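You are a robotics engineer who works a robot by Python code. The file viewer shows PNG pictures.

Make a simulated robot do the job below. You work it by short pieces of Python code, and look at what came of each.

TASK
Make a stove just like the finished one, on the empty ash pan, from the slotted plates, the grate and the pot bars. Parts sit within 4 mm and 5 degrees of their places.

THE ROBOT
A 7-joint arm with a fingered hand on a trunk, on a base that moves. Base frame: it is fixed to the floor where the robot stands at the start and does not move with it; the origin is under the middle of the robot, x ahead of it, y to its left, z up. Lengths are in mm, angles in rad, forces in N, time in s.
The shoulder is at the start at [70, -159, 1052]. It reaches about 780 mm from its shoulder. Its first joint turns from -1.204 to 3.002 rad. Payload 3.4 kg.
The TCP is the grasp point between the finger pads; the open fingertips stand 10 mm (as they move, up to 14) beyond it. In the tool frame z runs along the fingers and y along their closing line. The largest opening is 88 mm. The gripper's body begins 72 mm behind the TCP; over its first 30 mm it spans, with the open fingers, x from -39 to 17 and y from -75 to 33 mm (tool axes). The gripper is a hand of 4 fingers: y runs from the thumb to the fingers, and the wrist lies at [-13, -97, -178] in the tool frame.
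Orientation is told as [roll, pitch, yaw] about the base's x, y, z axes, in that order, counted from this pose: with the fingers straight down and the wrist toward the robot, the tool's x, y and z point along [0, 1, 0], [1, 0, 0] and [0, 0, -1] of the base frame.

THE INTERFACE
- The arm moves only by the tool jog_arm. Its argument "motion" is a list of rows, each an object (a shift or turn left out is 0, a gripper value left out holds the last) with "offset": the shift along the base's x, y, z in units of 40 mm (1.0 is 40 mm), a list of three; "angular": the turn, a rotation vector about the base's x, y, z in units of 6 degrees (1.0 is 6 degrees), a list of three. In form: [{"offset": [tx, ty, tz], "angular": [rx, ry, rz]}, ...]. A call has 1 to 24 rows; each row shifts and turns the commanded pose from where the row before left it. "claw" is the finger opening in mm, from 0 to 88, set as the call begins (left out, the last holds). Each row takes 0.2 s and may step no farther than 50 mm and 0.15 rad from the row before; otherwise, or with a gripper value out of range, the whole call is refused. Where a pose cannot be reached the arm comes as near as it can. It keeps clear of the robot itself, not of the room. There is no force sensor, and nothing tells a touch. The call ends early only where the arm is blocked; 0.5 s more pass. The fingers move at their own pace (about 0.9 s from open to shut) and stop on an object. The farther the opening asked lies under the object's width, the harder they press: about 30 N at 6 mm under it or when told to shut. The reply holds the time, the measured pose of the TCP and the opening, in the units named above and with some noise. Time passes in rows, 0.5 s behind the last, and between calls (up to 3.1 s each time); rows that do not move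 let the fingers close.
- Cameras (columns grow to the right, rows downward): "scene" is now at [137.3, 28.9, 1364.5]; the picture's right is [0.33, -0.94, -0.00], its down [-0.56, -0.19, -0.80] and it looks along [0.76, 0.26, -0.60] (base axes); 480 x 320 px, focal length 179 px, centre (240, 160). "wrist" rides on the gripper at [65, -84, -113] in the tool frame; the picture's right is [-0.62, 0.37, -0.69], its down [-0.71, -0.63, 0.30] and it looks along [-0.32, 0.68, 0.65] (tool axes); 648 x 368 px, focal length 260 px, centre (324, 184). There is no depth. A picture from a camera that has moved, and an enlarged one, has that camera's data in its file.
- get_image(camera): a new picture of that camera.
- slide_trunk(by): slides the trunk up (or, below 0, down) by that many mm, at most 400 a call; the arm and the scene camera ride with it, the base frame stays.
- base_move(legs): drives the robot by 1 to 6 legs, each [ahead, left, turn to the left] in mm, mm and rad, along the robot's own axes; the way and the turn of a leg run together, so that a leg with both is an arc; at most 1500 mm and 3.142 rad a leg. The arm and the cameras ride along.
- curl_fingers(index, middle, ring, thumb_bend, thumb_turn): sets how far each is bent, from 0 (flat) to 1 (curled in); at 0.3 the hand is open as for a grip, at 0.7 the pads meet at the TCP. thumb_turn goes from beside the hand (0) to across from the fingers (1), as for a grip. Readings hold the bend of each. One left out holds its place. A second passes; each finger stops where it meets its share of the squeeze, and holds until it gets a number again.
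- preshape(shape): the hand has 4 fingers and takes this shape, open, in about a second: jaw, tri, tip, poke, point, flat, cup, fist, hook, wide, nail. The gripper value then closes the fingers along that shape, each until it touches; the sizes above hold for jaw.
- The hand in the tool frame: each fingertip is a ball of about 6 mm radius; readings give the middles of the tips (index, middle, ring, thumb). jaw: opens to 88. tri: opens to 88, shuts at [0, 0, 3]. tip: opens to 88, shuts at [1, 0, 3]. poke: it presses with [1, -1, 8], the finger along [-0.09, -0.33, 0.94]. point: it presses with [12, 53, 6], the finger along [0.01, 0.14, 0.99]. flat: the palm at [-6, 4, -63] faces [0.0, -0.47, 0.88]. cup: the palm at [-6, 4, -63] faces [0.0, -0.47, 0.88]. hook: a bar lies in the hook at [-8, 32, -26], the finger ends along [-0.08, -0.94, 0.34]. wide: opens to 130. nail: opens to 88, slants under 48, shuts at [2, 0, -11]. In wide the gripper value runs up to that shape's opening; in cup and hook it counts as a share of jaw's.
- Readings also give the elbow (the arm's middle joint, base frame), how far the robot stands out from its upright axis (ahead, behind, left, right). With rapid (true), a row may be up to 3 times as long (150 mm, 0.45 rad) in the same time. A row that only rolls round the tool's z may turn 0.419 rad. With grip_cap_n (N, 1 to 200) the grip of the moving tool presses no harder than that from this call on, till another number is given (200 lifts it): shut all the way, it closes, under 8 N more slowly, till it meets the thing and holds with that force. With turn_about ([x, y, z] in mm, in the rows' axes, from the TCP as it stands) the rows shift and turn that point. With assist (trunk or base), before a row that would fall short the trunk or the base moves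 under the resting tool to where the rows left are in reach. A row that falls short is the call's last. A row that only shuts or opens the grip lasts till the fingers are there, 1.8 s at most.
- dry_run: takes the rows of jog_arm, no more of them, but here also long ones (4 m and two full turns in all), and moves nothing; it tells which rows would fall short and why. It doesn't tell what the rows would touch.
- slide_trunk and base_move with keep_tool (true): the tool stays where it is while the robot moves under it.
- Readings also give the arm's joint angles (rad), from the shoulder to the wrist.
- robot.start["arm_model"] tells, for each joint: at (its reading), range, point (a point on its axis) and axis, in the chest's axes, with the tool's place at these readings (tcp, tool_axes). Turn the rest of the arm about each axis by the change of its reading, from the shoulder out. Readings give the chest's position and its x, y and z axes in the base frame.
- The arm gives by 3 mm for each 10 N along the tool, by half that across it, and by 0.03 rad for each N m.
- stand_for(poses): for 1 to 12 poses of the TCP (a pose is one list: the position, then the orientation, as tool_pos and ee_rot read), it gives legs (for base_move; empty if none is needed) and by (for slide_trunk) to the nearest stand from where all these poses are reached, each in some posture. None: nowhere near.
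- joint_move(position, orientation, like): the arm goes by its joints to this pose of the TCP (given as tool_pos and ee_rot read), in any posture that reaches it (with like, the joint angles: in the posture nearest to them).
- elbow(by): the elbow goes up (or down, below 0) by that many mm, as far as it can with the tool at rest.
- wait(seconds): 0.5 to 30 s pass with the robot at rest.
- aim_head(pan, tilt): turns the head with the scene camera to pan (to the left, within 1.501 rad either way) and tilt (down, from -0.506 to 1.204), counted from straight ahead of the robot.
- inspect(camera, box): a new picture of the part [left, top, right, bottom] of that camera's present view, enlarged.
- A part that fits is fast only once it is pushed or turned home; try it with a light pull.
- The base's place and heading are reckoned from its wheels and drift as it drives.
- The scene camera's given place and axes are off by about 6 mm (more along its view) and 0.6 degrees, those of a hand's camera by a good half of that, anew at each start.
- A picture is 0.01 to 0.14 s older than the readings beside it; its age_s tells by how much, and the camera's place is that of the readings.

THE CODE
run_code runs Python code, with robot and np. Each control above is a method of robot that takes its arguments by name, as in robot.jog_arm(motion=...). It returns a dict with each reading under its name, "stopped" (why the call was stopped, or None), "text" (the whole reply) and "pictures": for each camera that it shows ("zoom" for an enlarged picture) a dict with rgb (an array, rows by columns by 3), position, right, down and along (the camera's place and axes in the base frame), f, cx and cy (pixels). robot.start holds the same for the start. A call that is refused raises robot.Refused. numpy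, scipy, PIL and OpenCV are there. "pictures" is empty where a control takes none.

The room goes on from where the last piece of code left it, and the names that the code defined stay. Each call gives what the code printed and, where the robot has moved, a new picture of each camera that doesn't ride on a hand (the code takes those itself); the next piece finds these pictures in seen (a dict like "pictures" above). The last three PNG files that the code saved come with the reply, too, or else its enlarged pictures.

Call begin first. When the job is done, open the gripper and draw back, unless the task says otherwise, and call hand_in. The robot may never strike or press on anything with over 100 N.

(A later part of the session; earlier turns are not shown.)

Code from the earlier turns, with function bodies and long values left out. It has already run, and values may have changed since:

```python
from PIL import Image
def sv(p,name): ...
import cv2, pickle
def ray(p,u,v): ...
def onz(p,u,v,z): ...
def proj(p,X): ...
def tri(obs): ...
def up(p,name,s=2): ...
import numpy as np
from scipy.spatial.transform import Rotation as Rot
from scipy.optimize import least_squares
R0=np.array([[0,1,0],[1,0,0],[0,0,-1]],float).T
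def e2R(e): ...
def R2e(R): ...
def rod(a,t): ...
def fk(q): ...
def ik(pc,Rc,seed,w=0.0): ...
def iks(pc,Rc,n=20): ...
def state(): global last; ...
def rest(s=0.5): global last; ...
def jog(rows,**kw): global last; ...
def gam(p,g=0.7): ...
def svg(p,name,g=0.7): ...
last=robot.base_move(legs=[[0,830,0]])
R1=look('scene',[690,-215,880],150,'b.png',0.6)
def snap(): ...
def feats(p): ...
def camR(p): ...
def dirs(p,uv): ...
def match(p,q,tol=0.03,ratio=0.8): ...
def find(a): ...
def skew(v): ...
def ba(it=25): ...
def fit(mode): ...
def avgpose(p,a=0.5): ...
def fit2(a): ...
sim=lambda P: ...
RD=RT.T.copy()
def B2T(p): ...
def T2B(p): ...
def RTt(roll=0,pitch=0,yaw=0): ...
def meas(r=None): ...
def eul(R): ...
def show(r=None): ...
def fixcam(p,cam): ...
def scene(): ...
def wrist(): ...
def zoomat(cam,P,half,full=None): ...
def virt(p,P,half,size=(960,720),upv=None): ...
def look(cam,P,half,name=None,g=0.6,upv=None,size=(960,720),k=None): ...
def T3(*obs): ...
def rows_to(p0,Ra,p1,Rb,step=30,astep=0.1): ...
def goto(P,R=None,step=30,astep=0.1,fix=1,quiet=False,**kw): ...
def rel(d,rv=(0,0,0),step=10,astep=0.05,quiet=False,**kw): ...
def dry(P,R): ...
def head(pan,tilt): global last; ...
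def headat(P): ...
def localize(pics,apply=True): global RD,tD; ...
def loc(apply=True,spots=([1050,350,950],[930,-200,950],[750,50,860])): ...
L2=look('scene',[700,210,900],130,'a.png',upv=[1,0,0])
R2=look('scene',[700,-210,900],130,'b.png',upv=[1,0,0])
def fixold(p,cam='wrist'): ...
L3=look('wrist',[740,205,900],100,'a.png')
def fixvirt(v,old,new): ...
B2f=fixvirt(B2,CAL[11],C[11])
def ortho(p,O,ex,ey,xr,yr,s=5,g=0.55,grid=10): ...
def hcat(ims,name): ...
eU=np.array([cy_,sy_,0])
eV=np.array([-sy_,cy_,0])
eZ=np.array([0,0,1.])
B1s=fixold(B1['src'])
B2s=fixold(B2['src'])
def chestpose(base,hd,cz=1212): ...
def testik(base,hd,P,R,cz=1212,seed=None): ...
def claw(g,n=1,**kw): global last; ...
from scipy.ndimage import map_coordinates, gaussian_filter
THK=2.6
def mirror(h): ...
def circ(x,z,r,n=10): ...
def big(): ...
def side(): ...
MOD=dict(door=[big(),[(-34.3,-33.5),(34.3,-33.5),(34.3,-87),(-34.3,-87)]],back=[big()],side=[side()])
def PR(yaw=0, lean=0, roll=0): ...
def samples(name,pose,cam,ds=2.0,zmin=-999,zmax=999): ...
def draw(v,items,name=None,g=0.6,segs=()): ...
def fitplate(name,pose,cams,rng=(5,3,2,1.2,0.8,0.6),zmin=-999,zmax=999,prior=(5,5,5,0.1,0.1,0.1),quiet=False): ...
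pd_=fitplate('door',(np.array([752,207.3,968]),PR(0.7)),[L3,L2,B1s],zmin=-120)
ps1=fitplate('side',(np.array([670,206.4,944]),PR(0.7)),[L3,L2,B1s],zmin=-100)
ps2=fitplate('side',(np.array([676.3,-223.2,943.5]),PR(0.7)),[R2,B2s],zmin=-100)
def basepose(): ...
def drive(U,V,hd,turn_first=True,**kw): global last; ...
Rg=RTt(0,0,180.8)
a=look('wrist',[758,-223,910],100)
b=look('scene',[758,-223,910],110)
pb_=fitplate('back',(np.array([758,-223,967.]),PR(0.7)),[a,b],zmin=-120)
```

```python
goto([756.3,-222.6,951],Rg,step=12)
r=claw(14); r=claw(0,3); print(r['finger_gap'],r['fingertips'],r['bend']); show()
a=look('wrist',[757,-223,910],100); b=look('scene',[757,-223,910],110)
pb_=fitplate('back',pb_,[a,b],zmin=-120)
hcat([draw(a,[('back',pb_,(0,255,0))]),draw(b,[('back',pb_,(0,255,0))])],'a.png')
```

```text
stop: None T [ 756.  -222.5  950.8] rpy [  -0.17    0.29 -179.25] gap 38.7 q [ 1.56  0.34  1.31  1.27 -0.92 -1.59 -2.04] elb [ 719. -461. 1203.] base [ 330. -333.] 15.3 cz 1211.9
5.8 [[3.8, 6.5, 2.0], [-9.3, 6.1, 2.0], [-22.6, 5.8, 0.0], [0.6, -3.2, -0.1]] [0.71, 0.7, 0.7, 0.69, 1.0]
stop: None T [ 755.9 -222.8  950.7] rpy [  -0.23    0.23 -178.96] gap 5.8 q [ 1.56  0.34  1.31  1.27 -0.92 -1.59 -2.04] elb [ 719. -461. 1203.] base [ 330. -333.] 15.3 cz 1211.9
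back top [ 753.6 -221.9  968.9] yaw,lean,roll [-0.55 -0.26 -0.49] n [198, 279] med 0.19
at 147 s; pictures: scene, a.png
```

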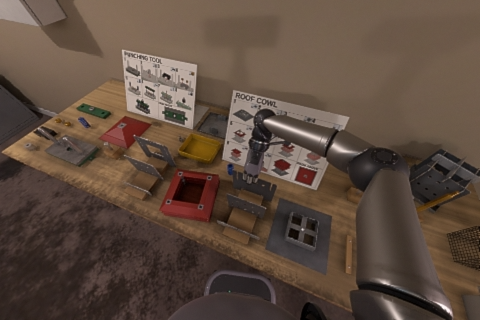

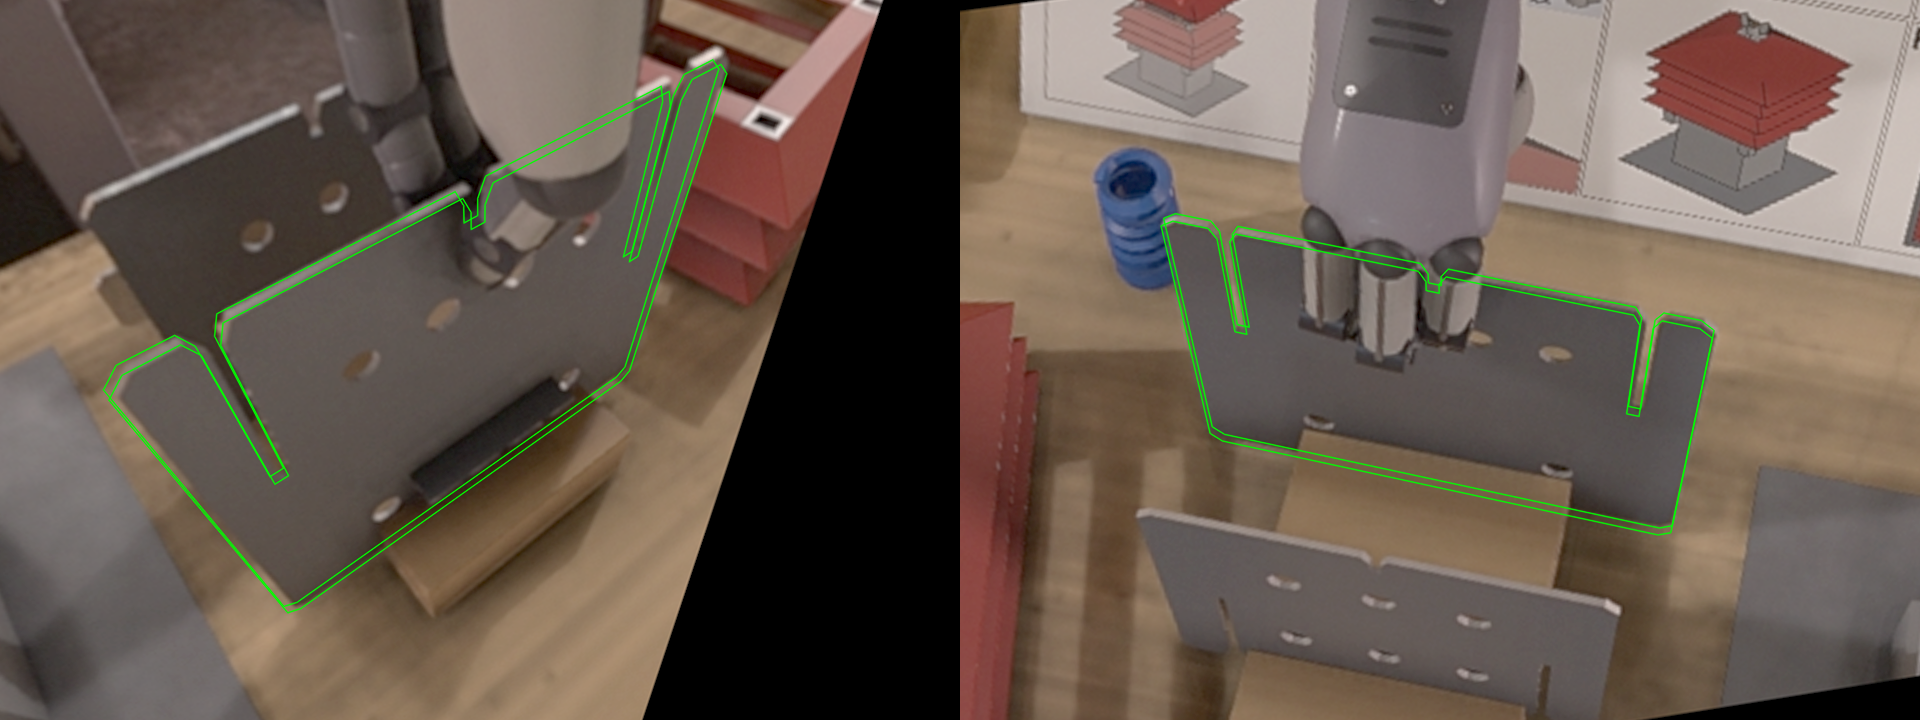

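```python
def inhand(pose,r=None):
    p,R=meas(r); return R.T@(pose[0]-p),R.T@pose[1]
def fromhand(h,r=None):
    p,R=meas(r); return p+R@h[0],R@h[1]
hb=inhand(pb_)
rel([0,0,10],step=4); rel([0,0,35],step=7)
print(last['finger_gap'],last['fingertips'])
pp=fromhand(hb); c=pp[0]-[0,0,65]
a=look('wrist',c,100); b=look('scene',c,110)
pb_=fitplate('back',pp,[a,b]); hb=inhand(pb_); print(hb)
hcat([draw(a,[('back',pb_,(0,255,0))]),draw(b,[('back',pb_,(0,255,0))])],'a.png')
```

```text
stop: None T [ 755.4 -223.   960. ] rpy [  -0.17    0.23 -178.96] gap 5.6 q [ 1.58  0.35  1.32  1.28 -0.91 -1.6  -2.03] elb [ 719. -463. 1206.] base [ 330. -333.] 15.3 cz 1211.9
stop: None T [ 756.2 -223.5  995.1] rpy [  -0.17    0.17 -179.25] gap 2.3 q [ 1.66  0.37  1.34  1.32 -0.85 -1.65 -1.99] elb [ 718. -470. 1222.] base [ 330. -333.] 15.3 cz 1201.3
2.3 [[6.1, 6.9, 3.6], [-9.9, 5.1, 1.2], [-22.2, 3.7, -0.3], [4.1, -0.8, -0.4]]
back top [ 751.4 -220.3 1013.4] yaw,lean,roll [-4.02  0.86 -1.77] n [210, 242] med 0.27
(array([ -3.314,   4.753, -18.328]), array([[ 0.083, -0.996, -0.032],
       [-0.996, -0.083, -0.02 ],
       [ 0.018,  0.034, -0.999]]))
at 151 s; pictures: scene, a.png
```

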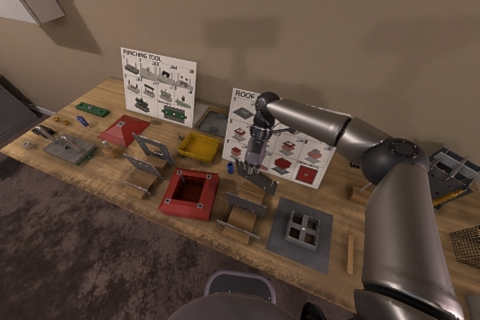

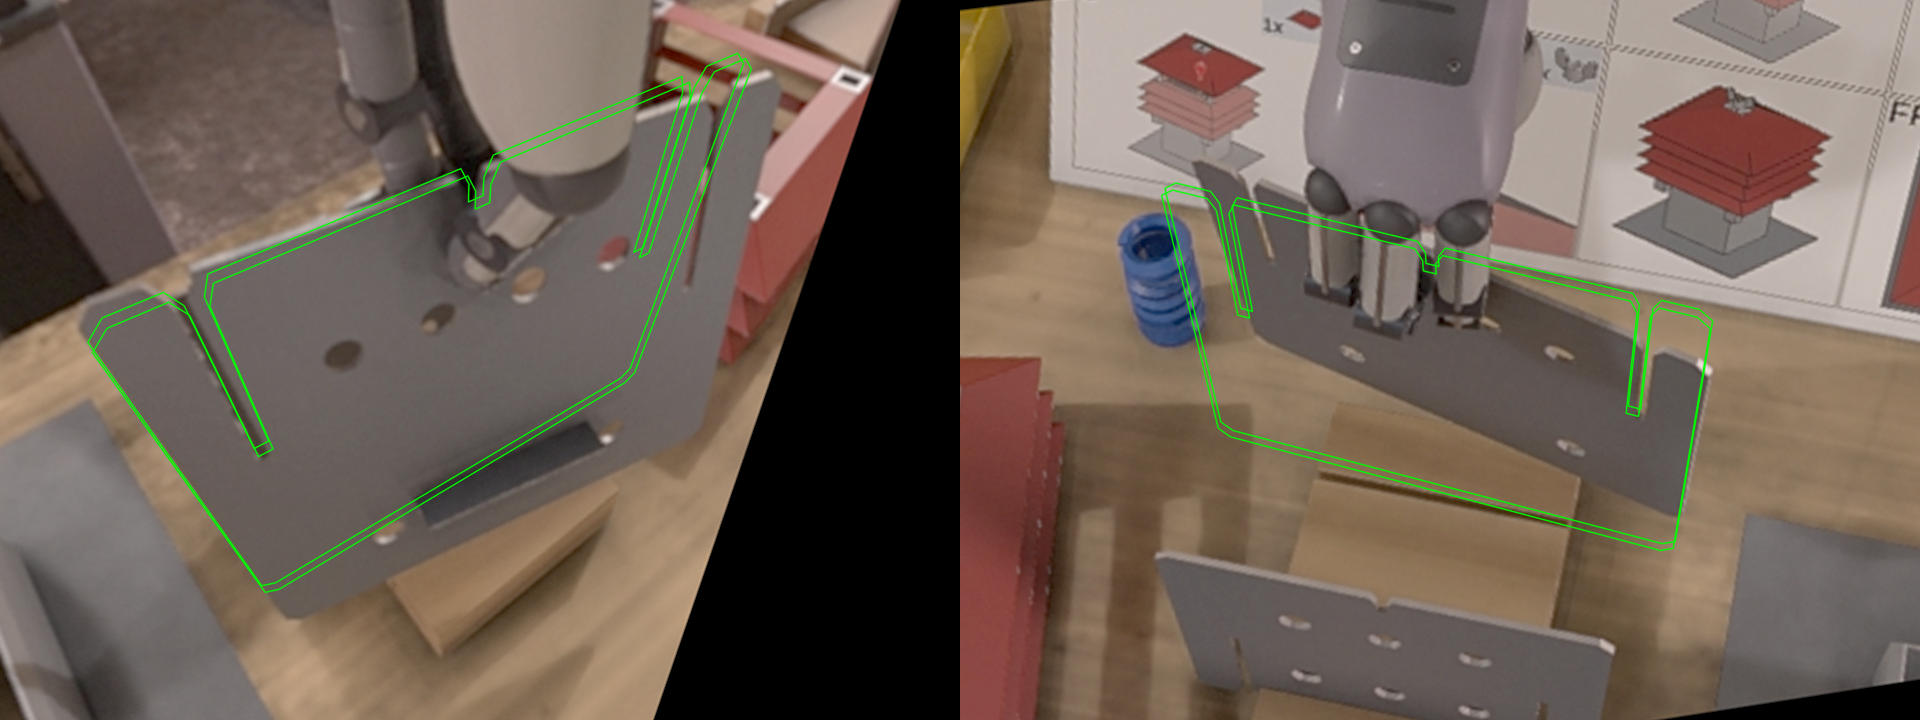

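```python
def fitpts(pose,obs):
    o,R=pose
    def f(x):
        Rn=R@Rot.from_rotvec(x[3:]).as_matrix()
        return np.concatenate([proj(c,o+x[:3]+Rn@np.array([0,*m]))-uv for c,m,uv in obs])
    s=least_squares(f,np.zeros(6)); print('pts res',s.fun.round(0))
    return o+s.x[:3],R@Rot.from_rotvec(s.x[3:]).as_matrix()
pp=fitpts(pp,[(a,(-36,-35),(342,355)),(a,(-12,-35),(437,318)),(a,(12,-35),(528,285)),(a,(36,-35),(613,253)),(a,(-41,-118),(388,533)),(a,(41,-118),(609,432)),
  (b,(-36,-35),(598,352)),(b,(41,-118),(392,354)),(b,(-41,-118),(610,447))])
pb_=fitplate('back',pp,[a,b],rng=(2,1.2,.8,.6)); hb=inhand(pb_); print(hb)
hcat([draw(a,[('back',pb_,(0,255,0))]),draw(b,[('back',pb_,(0,255,0))])],'a.png')
rest(3); print(last['finger_gap'],last['fingertips'],last['bend'])
a=look('wrist',c,100); b=look('scene',c,110)
pb_=fitplate('back',pb_,[a,b],rng=(3,2,1.2,.8,.6))
```

```text
pts res [-1. -0.  0.  0. -0. -1. -0. -1. -2.  3.  2.  4.  0. -3. -5. -0. -0.  4.]
back top [ 751.4 -223.8 1015.9] yaw,lean,roll [-12.68  -8.74   1.15] n [327, 351] med 0.21
(array([  0.191,   4.737, -20.842]), array([[ 0.229, -0.973, -0.019],
       [-0.962, -0.229,  0.149],
       [-0.15 , -0.016, -0.989]]))
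2.7 [[4.5, 7.2, 2.9], [-6.9, 5.5, 2.0], [-23.1, 2.5, -0.8], [1.6, -2.4, 0.1]] [0.7, 0.71, 0.72, 0.7, 1.0]
back top [ 752.  -223.9 1016.1] yaw,lean,roll [-13.31  -7.9    1.58] n [321, 355] med 0.2
at 154 s; pictures: scene, a.png
```

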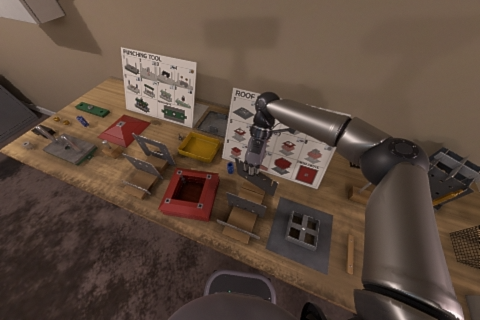

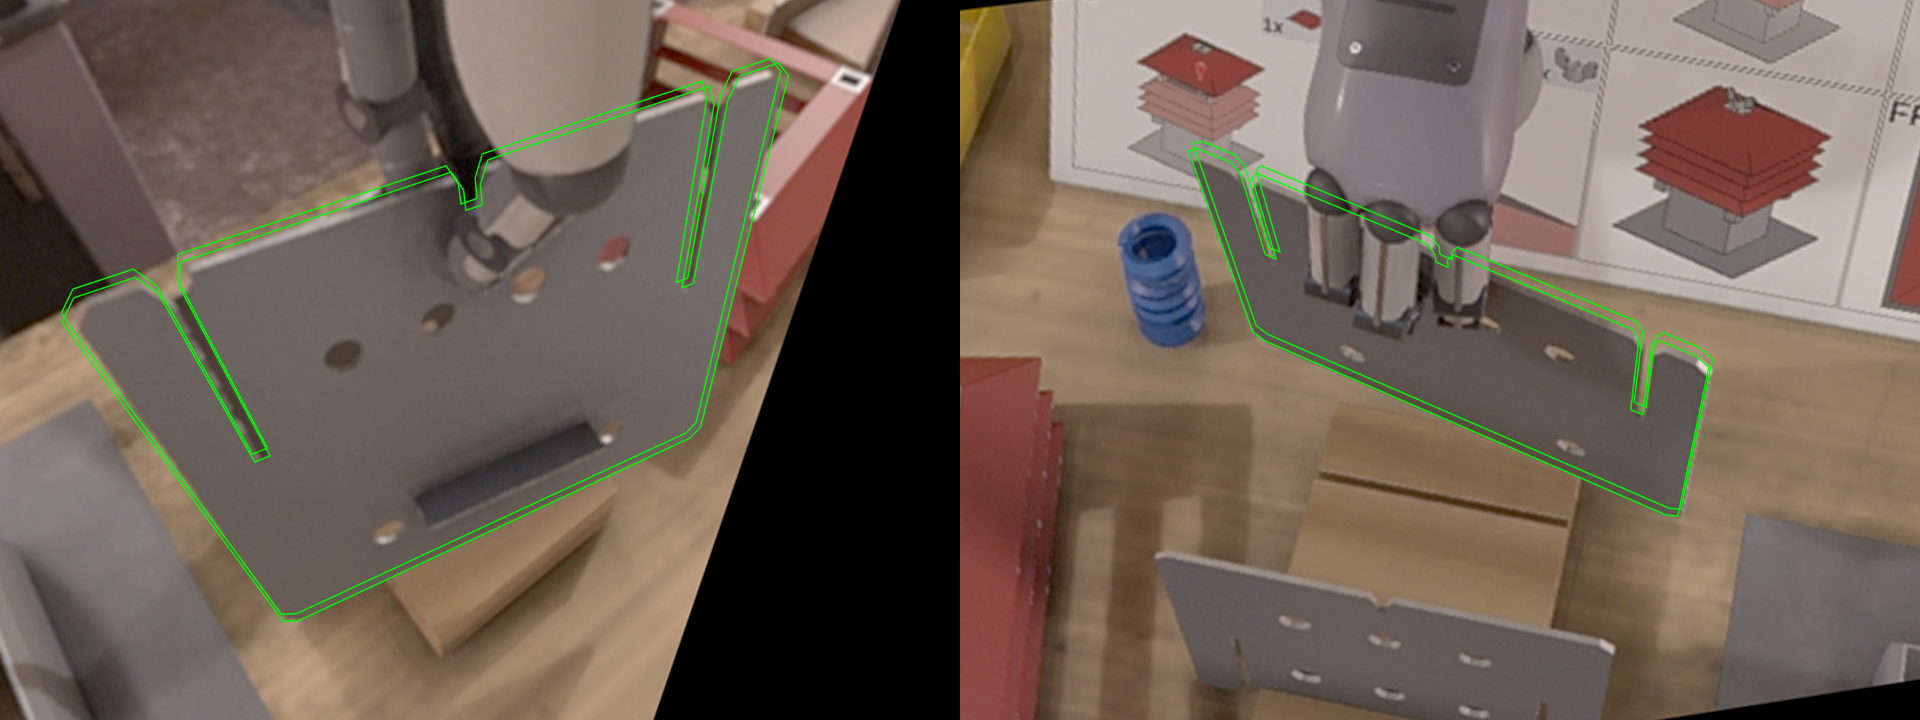

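```python
hb=inhand(pb_)
goto([765,-200,1130],Rg,step=15,fix=0)
goto([780,-180,1130],RTt(0,0,100),step=15,astep=0.08,fix=0)
goto([800,-180,1130],RTt(0,8,14),step=15,astep=0.08,fix=0)
print(last['finger_gap'],last['fingertips'])
pp=fromhand(hb); c=pp[0]-[0,0,65]
a=look('wrist',c,100); b=look('scene',c,110)
pb_=fitplate('back',pp,[a,b],zmin=-70); hb=inhand(pb_); print(hb)
hcat([draw(a,[('back',pb_,(0,255,0))]),draw(b,[('back',pb_,(0,255,0))])],'a.png')
hcat([ortho(v,pb_[0]+pb_[1][:,0]*1.3,pb_[1][:,1],pb_[1][:,2],(-90,90),(-150,10)) for v in (a,b)],'b.png')
```

```text
stop: None T [ 765.6 -201.2 1129.8] rpy [  -0.17    0.17 -179.25] gap 2.9 q [ 1.88  0.24  1.4   1.1  -0.66 -1.89 -1.94] elb [ 704. -437. 1285.] base [ 330. -333.] 15.3 cz 1205.3
stop: None T [ 780.5 -179.6 1129.9] rpy [  0.57  -0.17 100.18] gap 1.6 q [ 2.13  0.57  1.15  1.63 -0.7  -0.93 -0.7 ] elb [ 680. -534. 1326.] base [ 330. -333.] 15.3 cz 1205.9
stop: None T [ 799.8 -177.2 1131.4] rpy [-0.17  8.37 14.18] gap 1.7 q [ 2.7  -0.01  0.56  1.74 -0.75 -0.69  1.  ] elb [ 568. -418. 1449.] base [ 330. -333.] 15.3 cz 1206.2
1.7 [[4.5, 5.8, 2.8], [-9.1, 4.3, 1.1], [-22.5, 3.0, -1.0], [0.8, -2.4, 0.7]]
back top [ 803.3 -177.9 1149.4] yaw,lean,roll [-175.36  -11.29    1.07] n [207, 230] med 0.2
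(array([ -1.547,   0.557, -18.226]), array([[ 0.162, -0.987, -0.017],
       [-0.985, -0.163,  0.051],
       [-0.053,  0.008, -0.999]]))
at 165 s; pictures: scene, a.png, b.png
```

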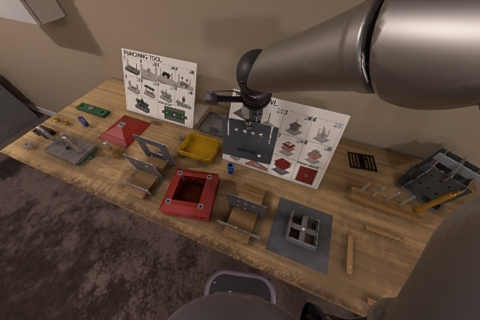

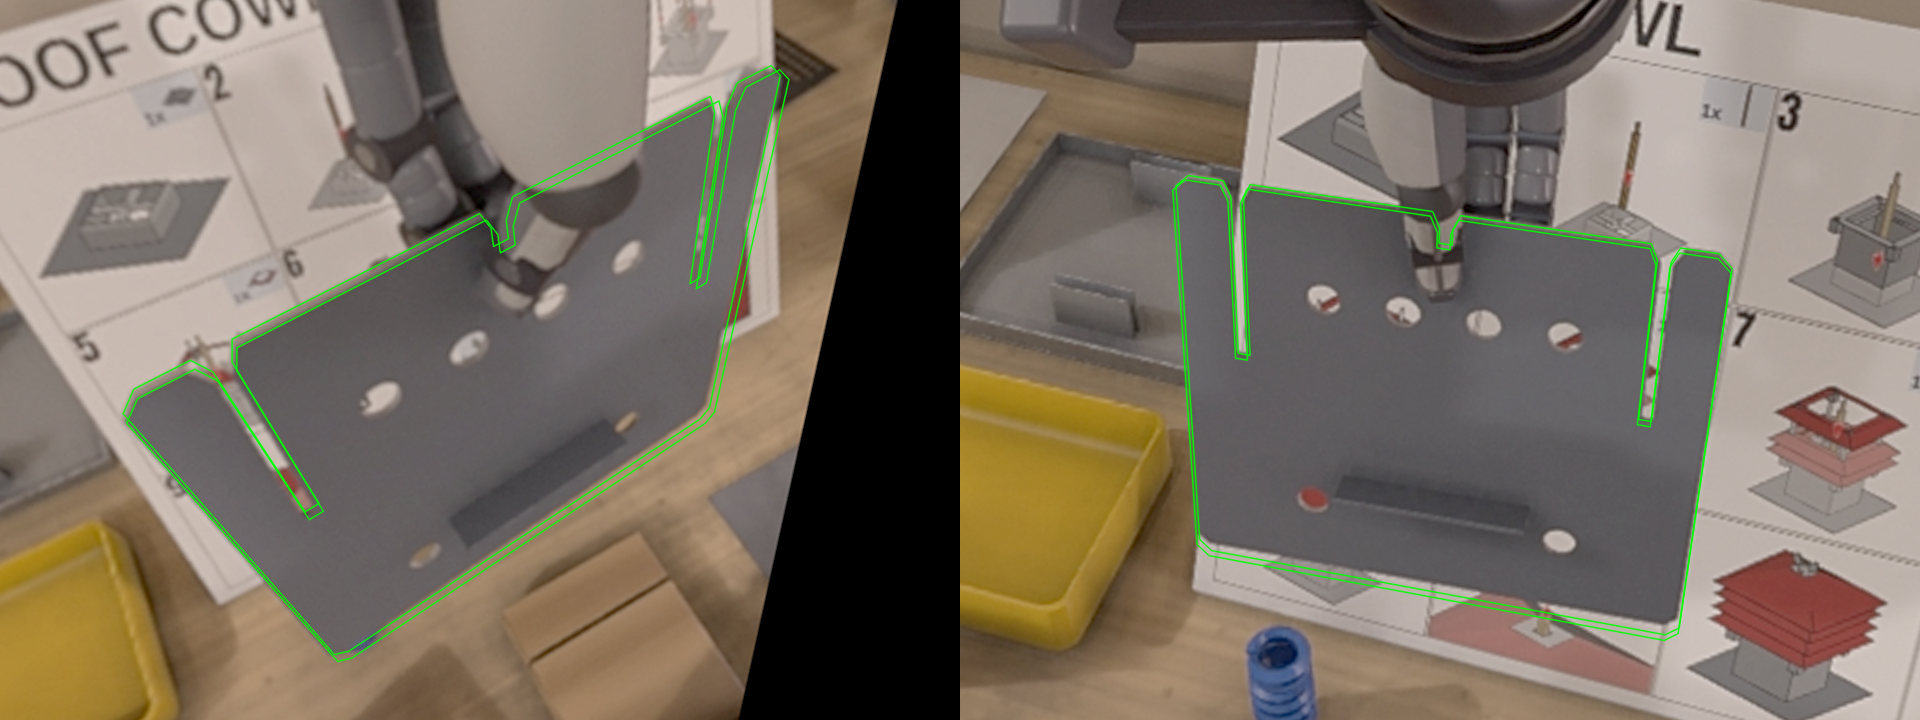

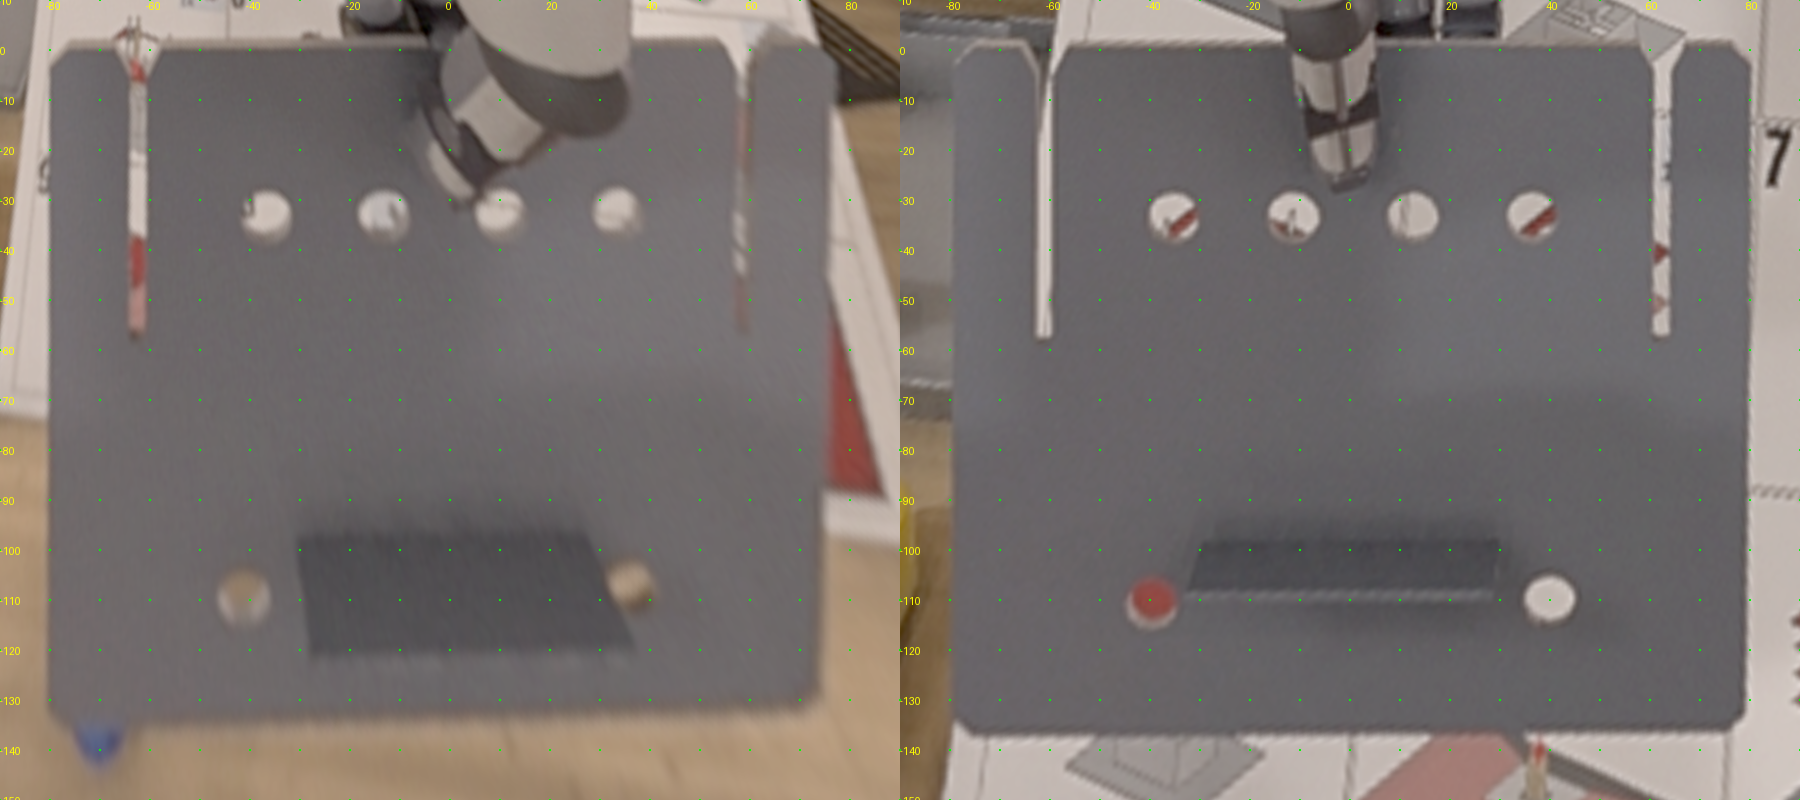

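```python
pp_={'h1':((380,399),(1324,298)),'h2':((468,349),(1403,311)),'h3':((549,300),(1483,324)),'h4':((626,257),(1564,336)),'l1':((424,555),(1312,498)),'l2':((626,422),(1559,541)),'s1':((316,513),(1242,356)),'s2':((699,283),(1645,423)),'b1':((349,655),(1211,547)),'b2':((700,415),(1664,622)),'t1':((136,392),(1187,178))}
Q={}
for k,(u,v) in pp_.items():
    X,e=tri([(a,*u),(b,v[0]-960,v[1])]); Q[k]=X; print(k,(pb_[1].T@(X-pb_[0])).round(1),e)
rest(1)
a2=look('wrist',c,100); b2=look('scene',c,110)
hcat([draw(a2,[('back',pb_,(0,255,0))]),draw(b2,[('back',pb_,(0,255,0))])],'a.png')
```

```text
h1 [ -0.8 -36.2 -34.8] [array([ 0.3, -2.1]), array([-1.2,  1.1])]
h2 [ -1.4 -12.3 -35.5] [array([ 0.1, -2. ]), array([-1.1,  1.2])]
h3 [ -2.2  11.7 -35.8] [array([-0. , -0.4]), array([-0.2,  0.3])]
h4 [ -1.9  35.5 -35.4] [array([-0. , -0.8]), array([-0.4,  0.6])]
l1 [  -0.7  -40.9 -112.1] [array([ 0.5, -1.2]), array([-1.1,  0.5])]
l2 [  -2.2   39.2 -113. ] [array([ 0.1, -0.8]), array([-0.6,  0.6])]
s1 [  1.5 -61.2 -58.6] [array([ 0. , -0.1]), array([-0.1,  0. ])]
s2 [  0.1  61.7 -59.9] [array([ 0. , -0.1]), array([-0.1,  0.1])]
b1 [   1.2  -75.7 -139.4] [array([ 0.8, -1.4]), array([-1.4,  0.3])]
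b2 [  -0.9   74.7 -137.8] [array([ 0.1, -1.4]), array([-1.2,  1.2])]
t1 [ -0.5 -76.   -0.2] [array([-0.3,  0.9]), array([ 0.4, -0.3])]
at 166 s; pictures: scene, a.png
```

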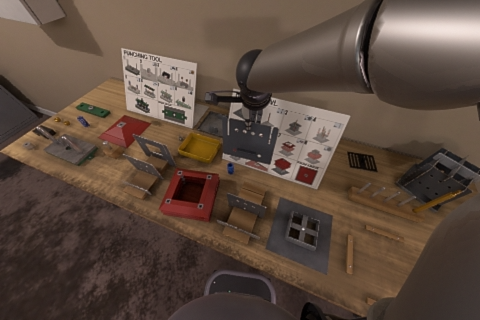

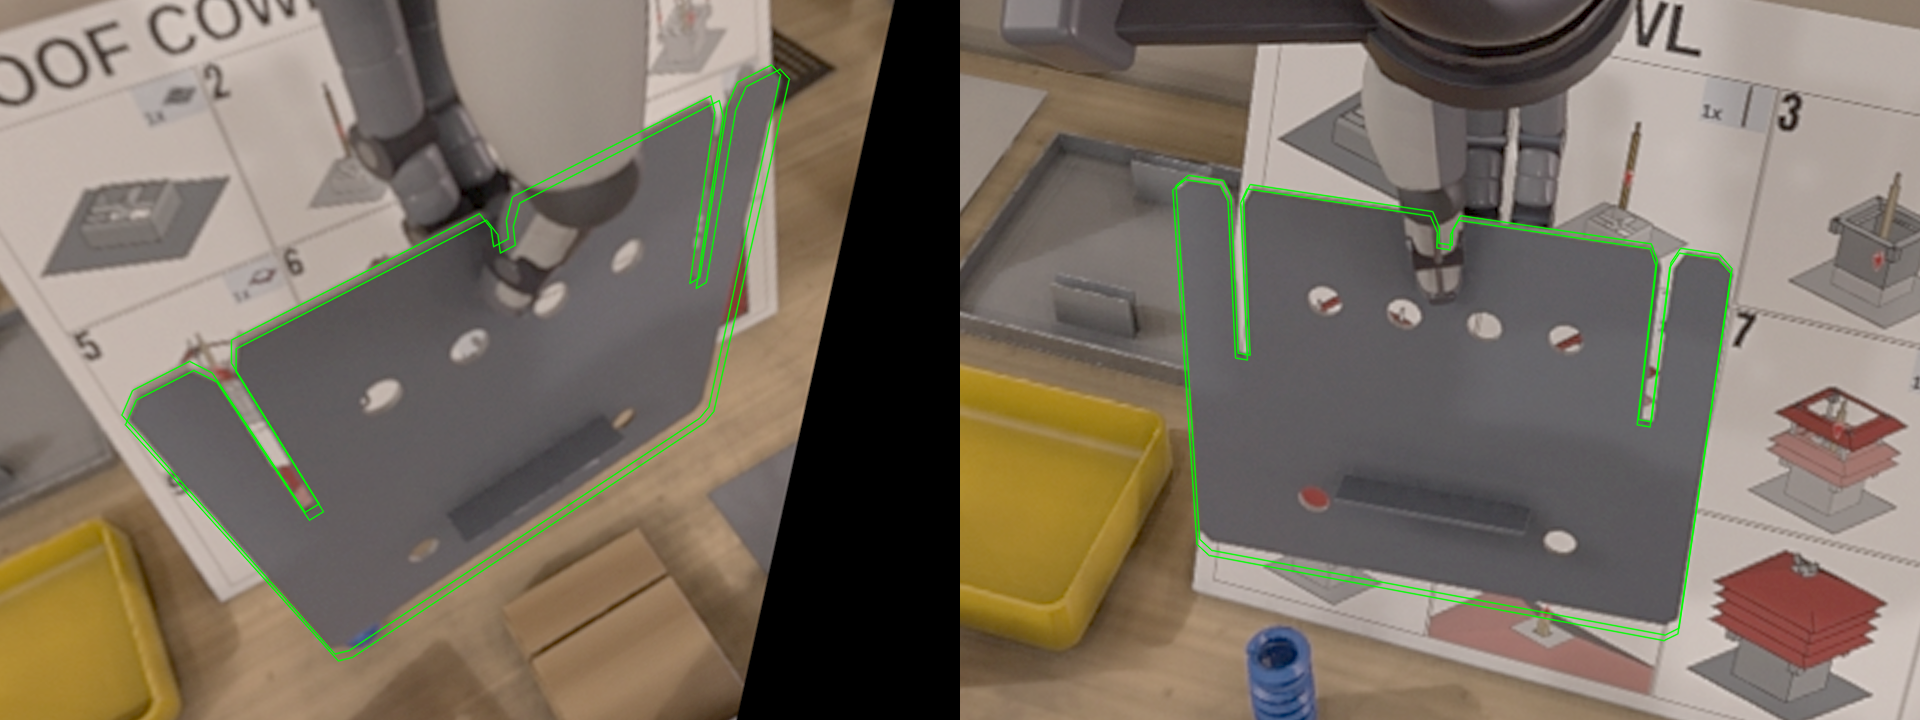

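```python
HB=139.5; HS=115.5
def big():
    H=HB
    return mirror([(75.5,-H),(79.7,-H+4),(79.7,-4),(75.5,0),(65.5,0),(63.4,-5),(63.4,-59),(59.6,-59),(59.6,-5),(57.5,0),(4,0),(1.9,-5),(1.9,-10)])
def side():
    H=HS
    return mirror([(46,-H),(48.1,-H+5),(48.1,-59),(51.9,-59),(51.9,-H+5),(54,-H),(64,-H),(68,-H+4),(68,-4),(64,0),(4,0),(1.9,-5),(1.9,-10)])
low=[circ(x,-112.5,5,12) for x in (-40,40)]
MOD=dict(door=[big(),[(-34.3,-33.5),(34.3,-33.5),(34.3,-85),(-34.3,-85)]]+low,back=[big()]+low+[circ(x,-35.3,5,12) for x in (-36,-12,12,36)],side=[side()]+[circ(x,z,5,12) for x in (-28,0,28) for z in (-35,-87)])
def samples(name,pose,cam,ds=2.0,zmin=-999,zmax=999):
    o,R=pose; c=R.T@(cam['position']-o); s=np.sign(c[0]); P=[];Tn=[]
    for lp in MOD[name]:
        lp=np.array(lp,float)
        for a,b in zip(lp,np.roll(lp,-1,0)):
            L=np.linalg.norm(b-a)
            if L<1: continue
            t=(b-a)/L; nrm=np.array([t[1],-t[0]]); k=np.arange(1.5,L-1.4,ds) if L>6 else np.array([L/2])
            q=a+k[:,None]*t; q=q[(q[:,1]>=zmin)&(q[:,1]<=zmax)]
            if not len(q): continue
            vis=nrm@(c[1:]-(a+b)/2)>0
            P.append(np.c_[np.full(len(q),(-s if vis else s)*THK/2),q]); Tn.append(np.tile([0,*t],(len(q),1)))
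    return np.vstack(P),np.vstack(Tn)
pb_=fitplate('back',pb_,[a2,b2]); hb=inhand(pb_)
def toolfor(h,o,Rp):
    R=Rp@h[1].T; return np.array(o,float)-R@h[0],R
def track(name,h,half=100,out='a.png',cams=('wrist','scene'),dz=65,extra=(),segs=(),**kw):
    pp=fromhand(h); c=pp[0]-pp[1][:,2]*dz
    vs=[look(k,c,half) for k in cams]
    p=fitplate(name,pp,vs,**kw); h=inhand(p)
    print('  in hand',h[0].round(1),Rot.from_matrix(R0@h[1]).as_euler('ZYX',degrees=True).round(1))
    if out: hcat([draw(v,[(name,p,(0,255,0))]+list(extra),segs=segs) for v in vs],out)
    return p,h,vs
P,R=toolfor(hb,[800,-180,1150],PR(180.7)); print(P,eul(R))
goto(P,R,step=10,astep=0.04,fix=0); rest(2)
pb_,hb,vs=track('back',hb,rng=(8,6,4,3,2,1.2,.8,.6))
```

```text
back top [ 804.5 -178.2 1147.4] yaw,lean,roll [-174.71   -9.93    0.55] n [438, 451] med 0.19
[ 799.522 -179.142 1133.031] [-1.266 -1.529  9.478]
stop: None T [ 797.  -179.5 1132.5] rpy [-1.03 -1.66  9.14] gap 2.0 q [ 2.59  0.18  0.8   1.88 -1.4  -0.91  1.57] elb [ 604. -453. 1428.] base [ 330. -333.] 15.3 cz 1203.1
back top [ 798.7 -181.2 1149. ] yaw,lean,roll [-179.86   -1.65   -0.13] n [435, 440] med 0.2
  in hand [ -2.    1.6 -16.4] [171.2  -3.5  -0.9]
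at 170 s; pictures: scene, a.png
```

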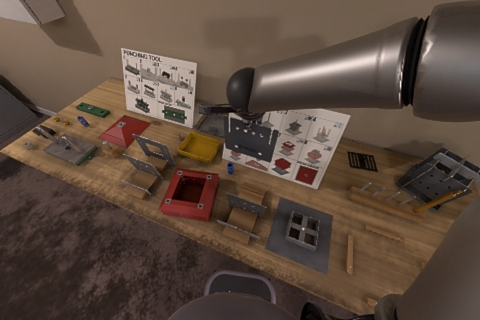

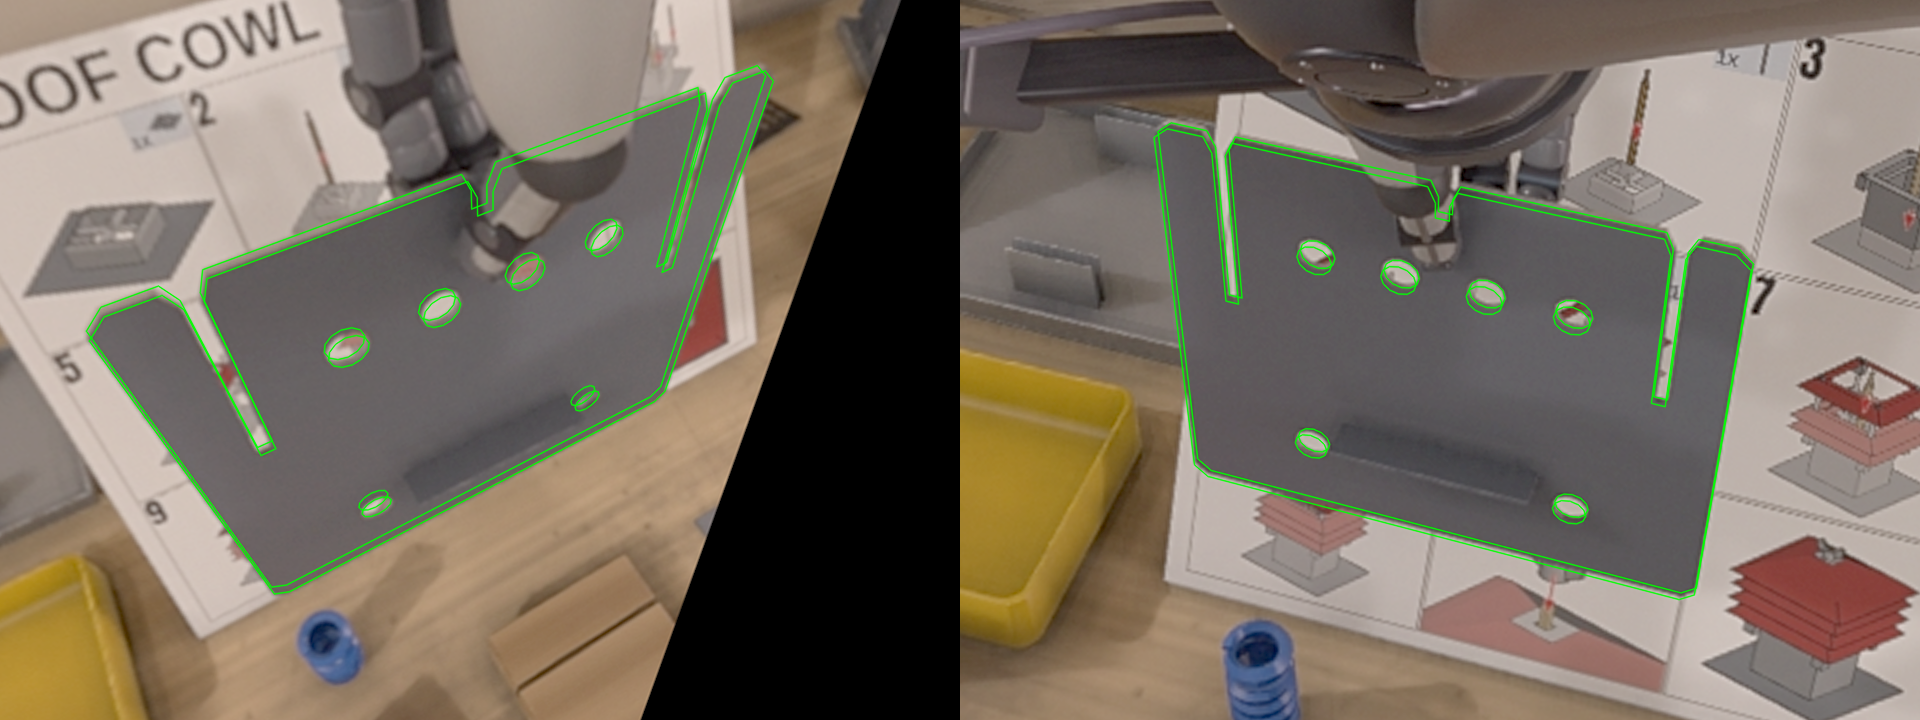

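```python
last=robot.elbow(by=-170); show()
drive(350,30,20,turn_first=False)
P,R=toolfor(hb,[820,80,1150],PR(180.7)); goto(P,R,step=20,fix=0)
drive(460,90,20)
headat([1000,80,900]); loc()
pb_,hb,vs=track('back',hb,rng=(8,6,4,3,2,1.2,.8,.6))
```

```text
stop: None T [ 798.6 -180.1 1130.9] rpy [-0.97 -1.55  8.91] gap 1.9 q [ 1.76  0.46  1.69  1.88 -2.02 -1.69  1.46] elb [ 714. -495. 1261.] base [ 330. -333.] 15.3 cz 1206.6
stop: None T [ 800.8  220.1 1130.7] rpy [-1.15 -1.49 13.78] gap 2.0 q [ 1.76  0.46  1.69  1.88 -2.02 -1.68  1.46] elb [ 739. -102. 1261.] base [347.  29.] 19.9 cz 1207.2
stop: None T [ 816.8   81.7 1134.7] rpy [-1.38 -3.15  9.6 ] gap 1.9 q [ 1.79  0.94  1.71  2.2  -1.98 -1.66  1.37] elb [ 704. -232. 1246.] base [347.  29.] 19.9 cz 1202.5
stop: None T [ 928.9  141.7 1132.4] rpy [-1.38 -3.5   9.77] gap 1.8 q [ 1.79  0.94  1.71  2.2  -1.98 -1.66  1.37] elb [ 819. -172. 1249.] base [457.  86.] 20.0 cz 1201.8
localize: dyaw -0.24 deg, d 6.3 2.1; inliers 682 of 775, med 0.24
back top [ 935.2  142.3 1151.6] yaw,lean,roll [179.55  -1.98  -0.13] n [440, 438] med 0.19
  in hand [ -0.3   1.2 -17.6] [170.1  -5.7  -0.9]
at 179 s; pictures: scene, a.png
```

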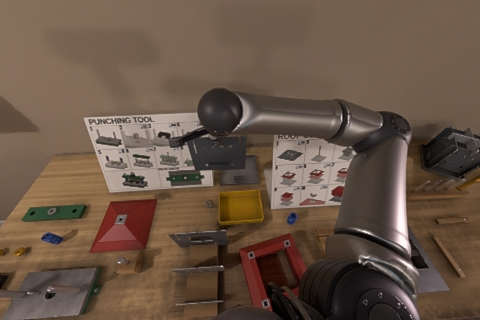

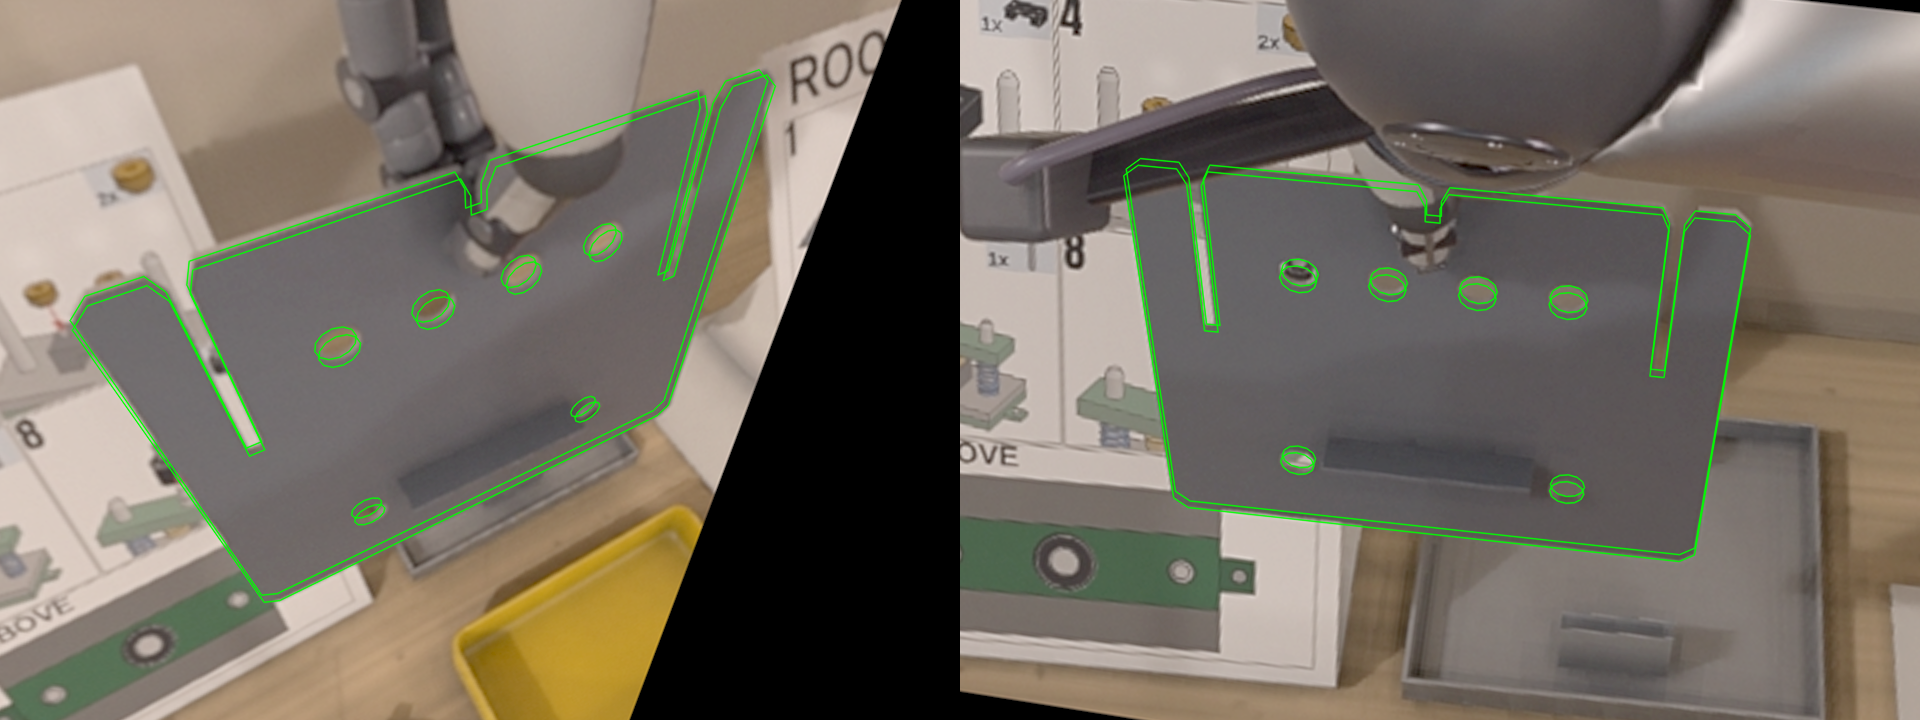

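```python
PC=np.array([1058.5,79.6,0.])
def PW(u,v,z): return PC+u*eU+v*eV+z*eZ
def pansegs():
    s=[]
    for u in (-53.9,-46.1,46.1,53.9): s.append(([PW(u,-22,851.7),PW(u,22,851.7)],(255,0,0)))
    s.append(([PW(*q,835.5) for q in [(-74.5,-82.5),(74.5,-82.5),(74.5,82.5),(-74.5,82.5),(-74.5,-82.5)]],(255,0,0)))
    return s
def bottom(p,H=HB): return p[0]-p[1][:,2]*H
def pan(X): d=np.asarray(X)-PC; return np.array([d@eU,d@eV,d[2]]).round(1)
P,R=toolfor(hb,[940,80,1140],PR(180.7,-2)); goto(P,R,step=20,fix=0)
P,R=toolfor(hb,[1080,80,1035],PR(180.7,-2)); print(dry(P,R)); goto(P,R,step=15,fix=0)
P,R=toolfor(hb,PW(50+4.8,0,1004),PR(180.7,-2)); goto(P,R,step=10)
pb_,hb,vs=track('back',hb,segs=pansegs(),dz=100,half=90)
print('bottom',pan(bottom(pb_)))
```

```text
stop: None T [ 938.7   79.9 1122.9] rpy [-1.66 -3.32 10.44] gap 1.8 q [ 1.79  1.2   1.68  2.31 -1.98 -1.55  1.24] elb [ 781. -229. 1237.] base [463.  90.] 19.8 cz 1208.5
every row is in reach
stop: None T [1079.6   81.  1016.8] rpy [-1.32 -3.27 10.96] gap 0.2 q [ 1.54  1.04  1.53  1.78 -2.21 -1.13  1.05] elb [ 814. -193. 1205.] base [463.  90.] 19.8 cz 1210.7
stop: None T [1112.5   79.4  987. ] rpy [-1.38 -3.67 10.5 ] gap 0.2 q [ 1.46  0.96  1.55  1.6  -2.24 -1.03  1.  ] elb [ 824. -173. 1194.] base [463.  90.] 19.8 cz 1213.6
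back top [1114.    76.9 1002.5] yaw,lean,roll [-178.82   -0.41   -0.84] n [152, 158] med 0.15
  in hand [ -3.1   2.  -15.3] [170.8  -4.3  -1.6]
bottom [ 54.5  -1.3 863. ]
at 185 s; pictures: scene, a.png
```

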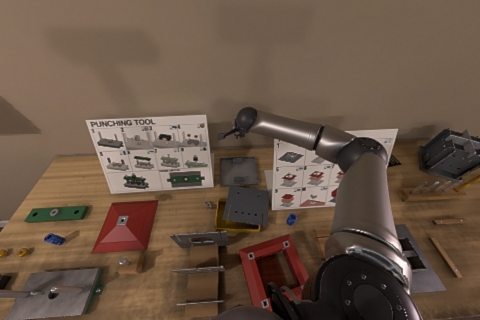

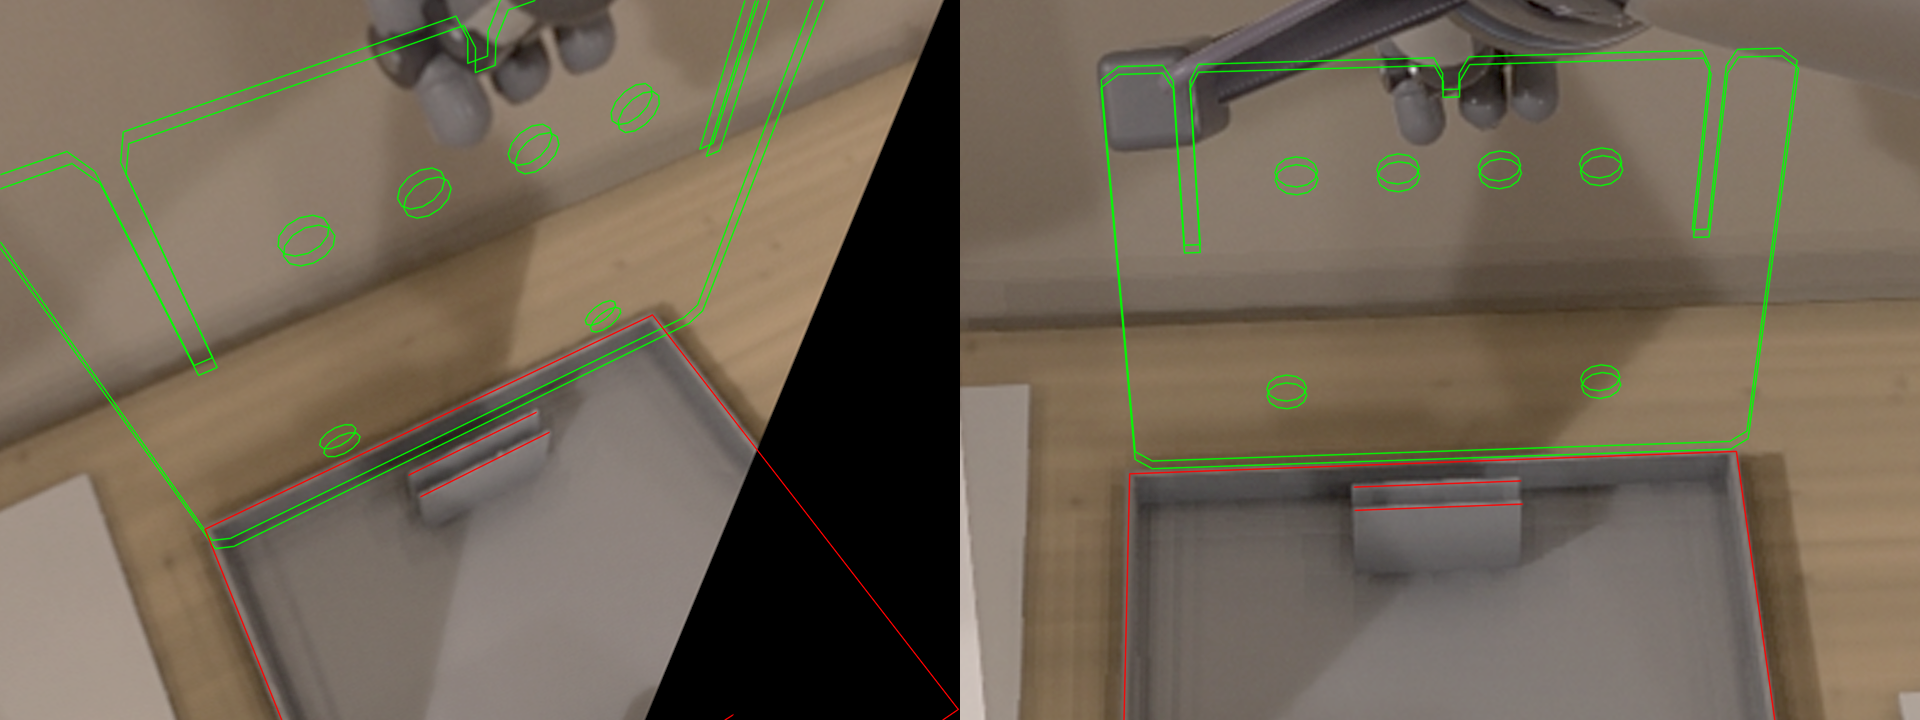

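```python
print(last['fingertips'],last['bend'])
claw(60)
goto([1000,60,1080],RTt(0,10,5),fix=0)
D1=look('scene',[890,70,860],150,'a.png',upv=[1,0,0])
goto([930,20,1050],RTt(0,15,0),fix=0)
D2=look('wrist',[890,70,860],130,'b.png',upv=[1,0,0])
```

```text
[[5.0, -1.3, -0.1], [-11.1, 1.2, 1.3], [-22.2, -3.5, -1.4], [-1.7, 9.4, -4.2]] [0.73, 0.72, 0.73, 0.8, 1.0]
stop: None T [1002.    60.4 1077.4] rpy [-0.17 10.08  5.12] gap 58.1 q [ 1.72  1.12  1.6   1.93 -1.87 -1.48  1.07] elb [ 795. -214. 1228.] base [463.  90.] 19.8 cz 1205.5
stop: None T [ 931.9   19.9 1051.6] rpy [-0.17 15.13 -0.27] gap 58.1 q [ 1.74  1.34  1.53  2.2  -1.83 -1.52  1.22] elb [ 757. -255. 1222.] base [463.  90.] 19.8 cz 1208.5
at 190 s; pictures: scene, a.png, b.png
```

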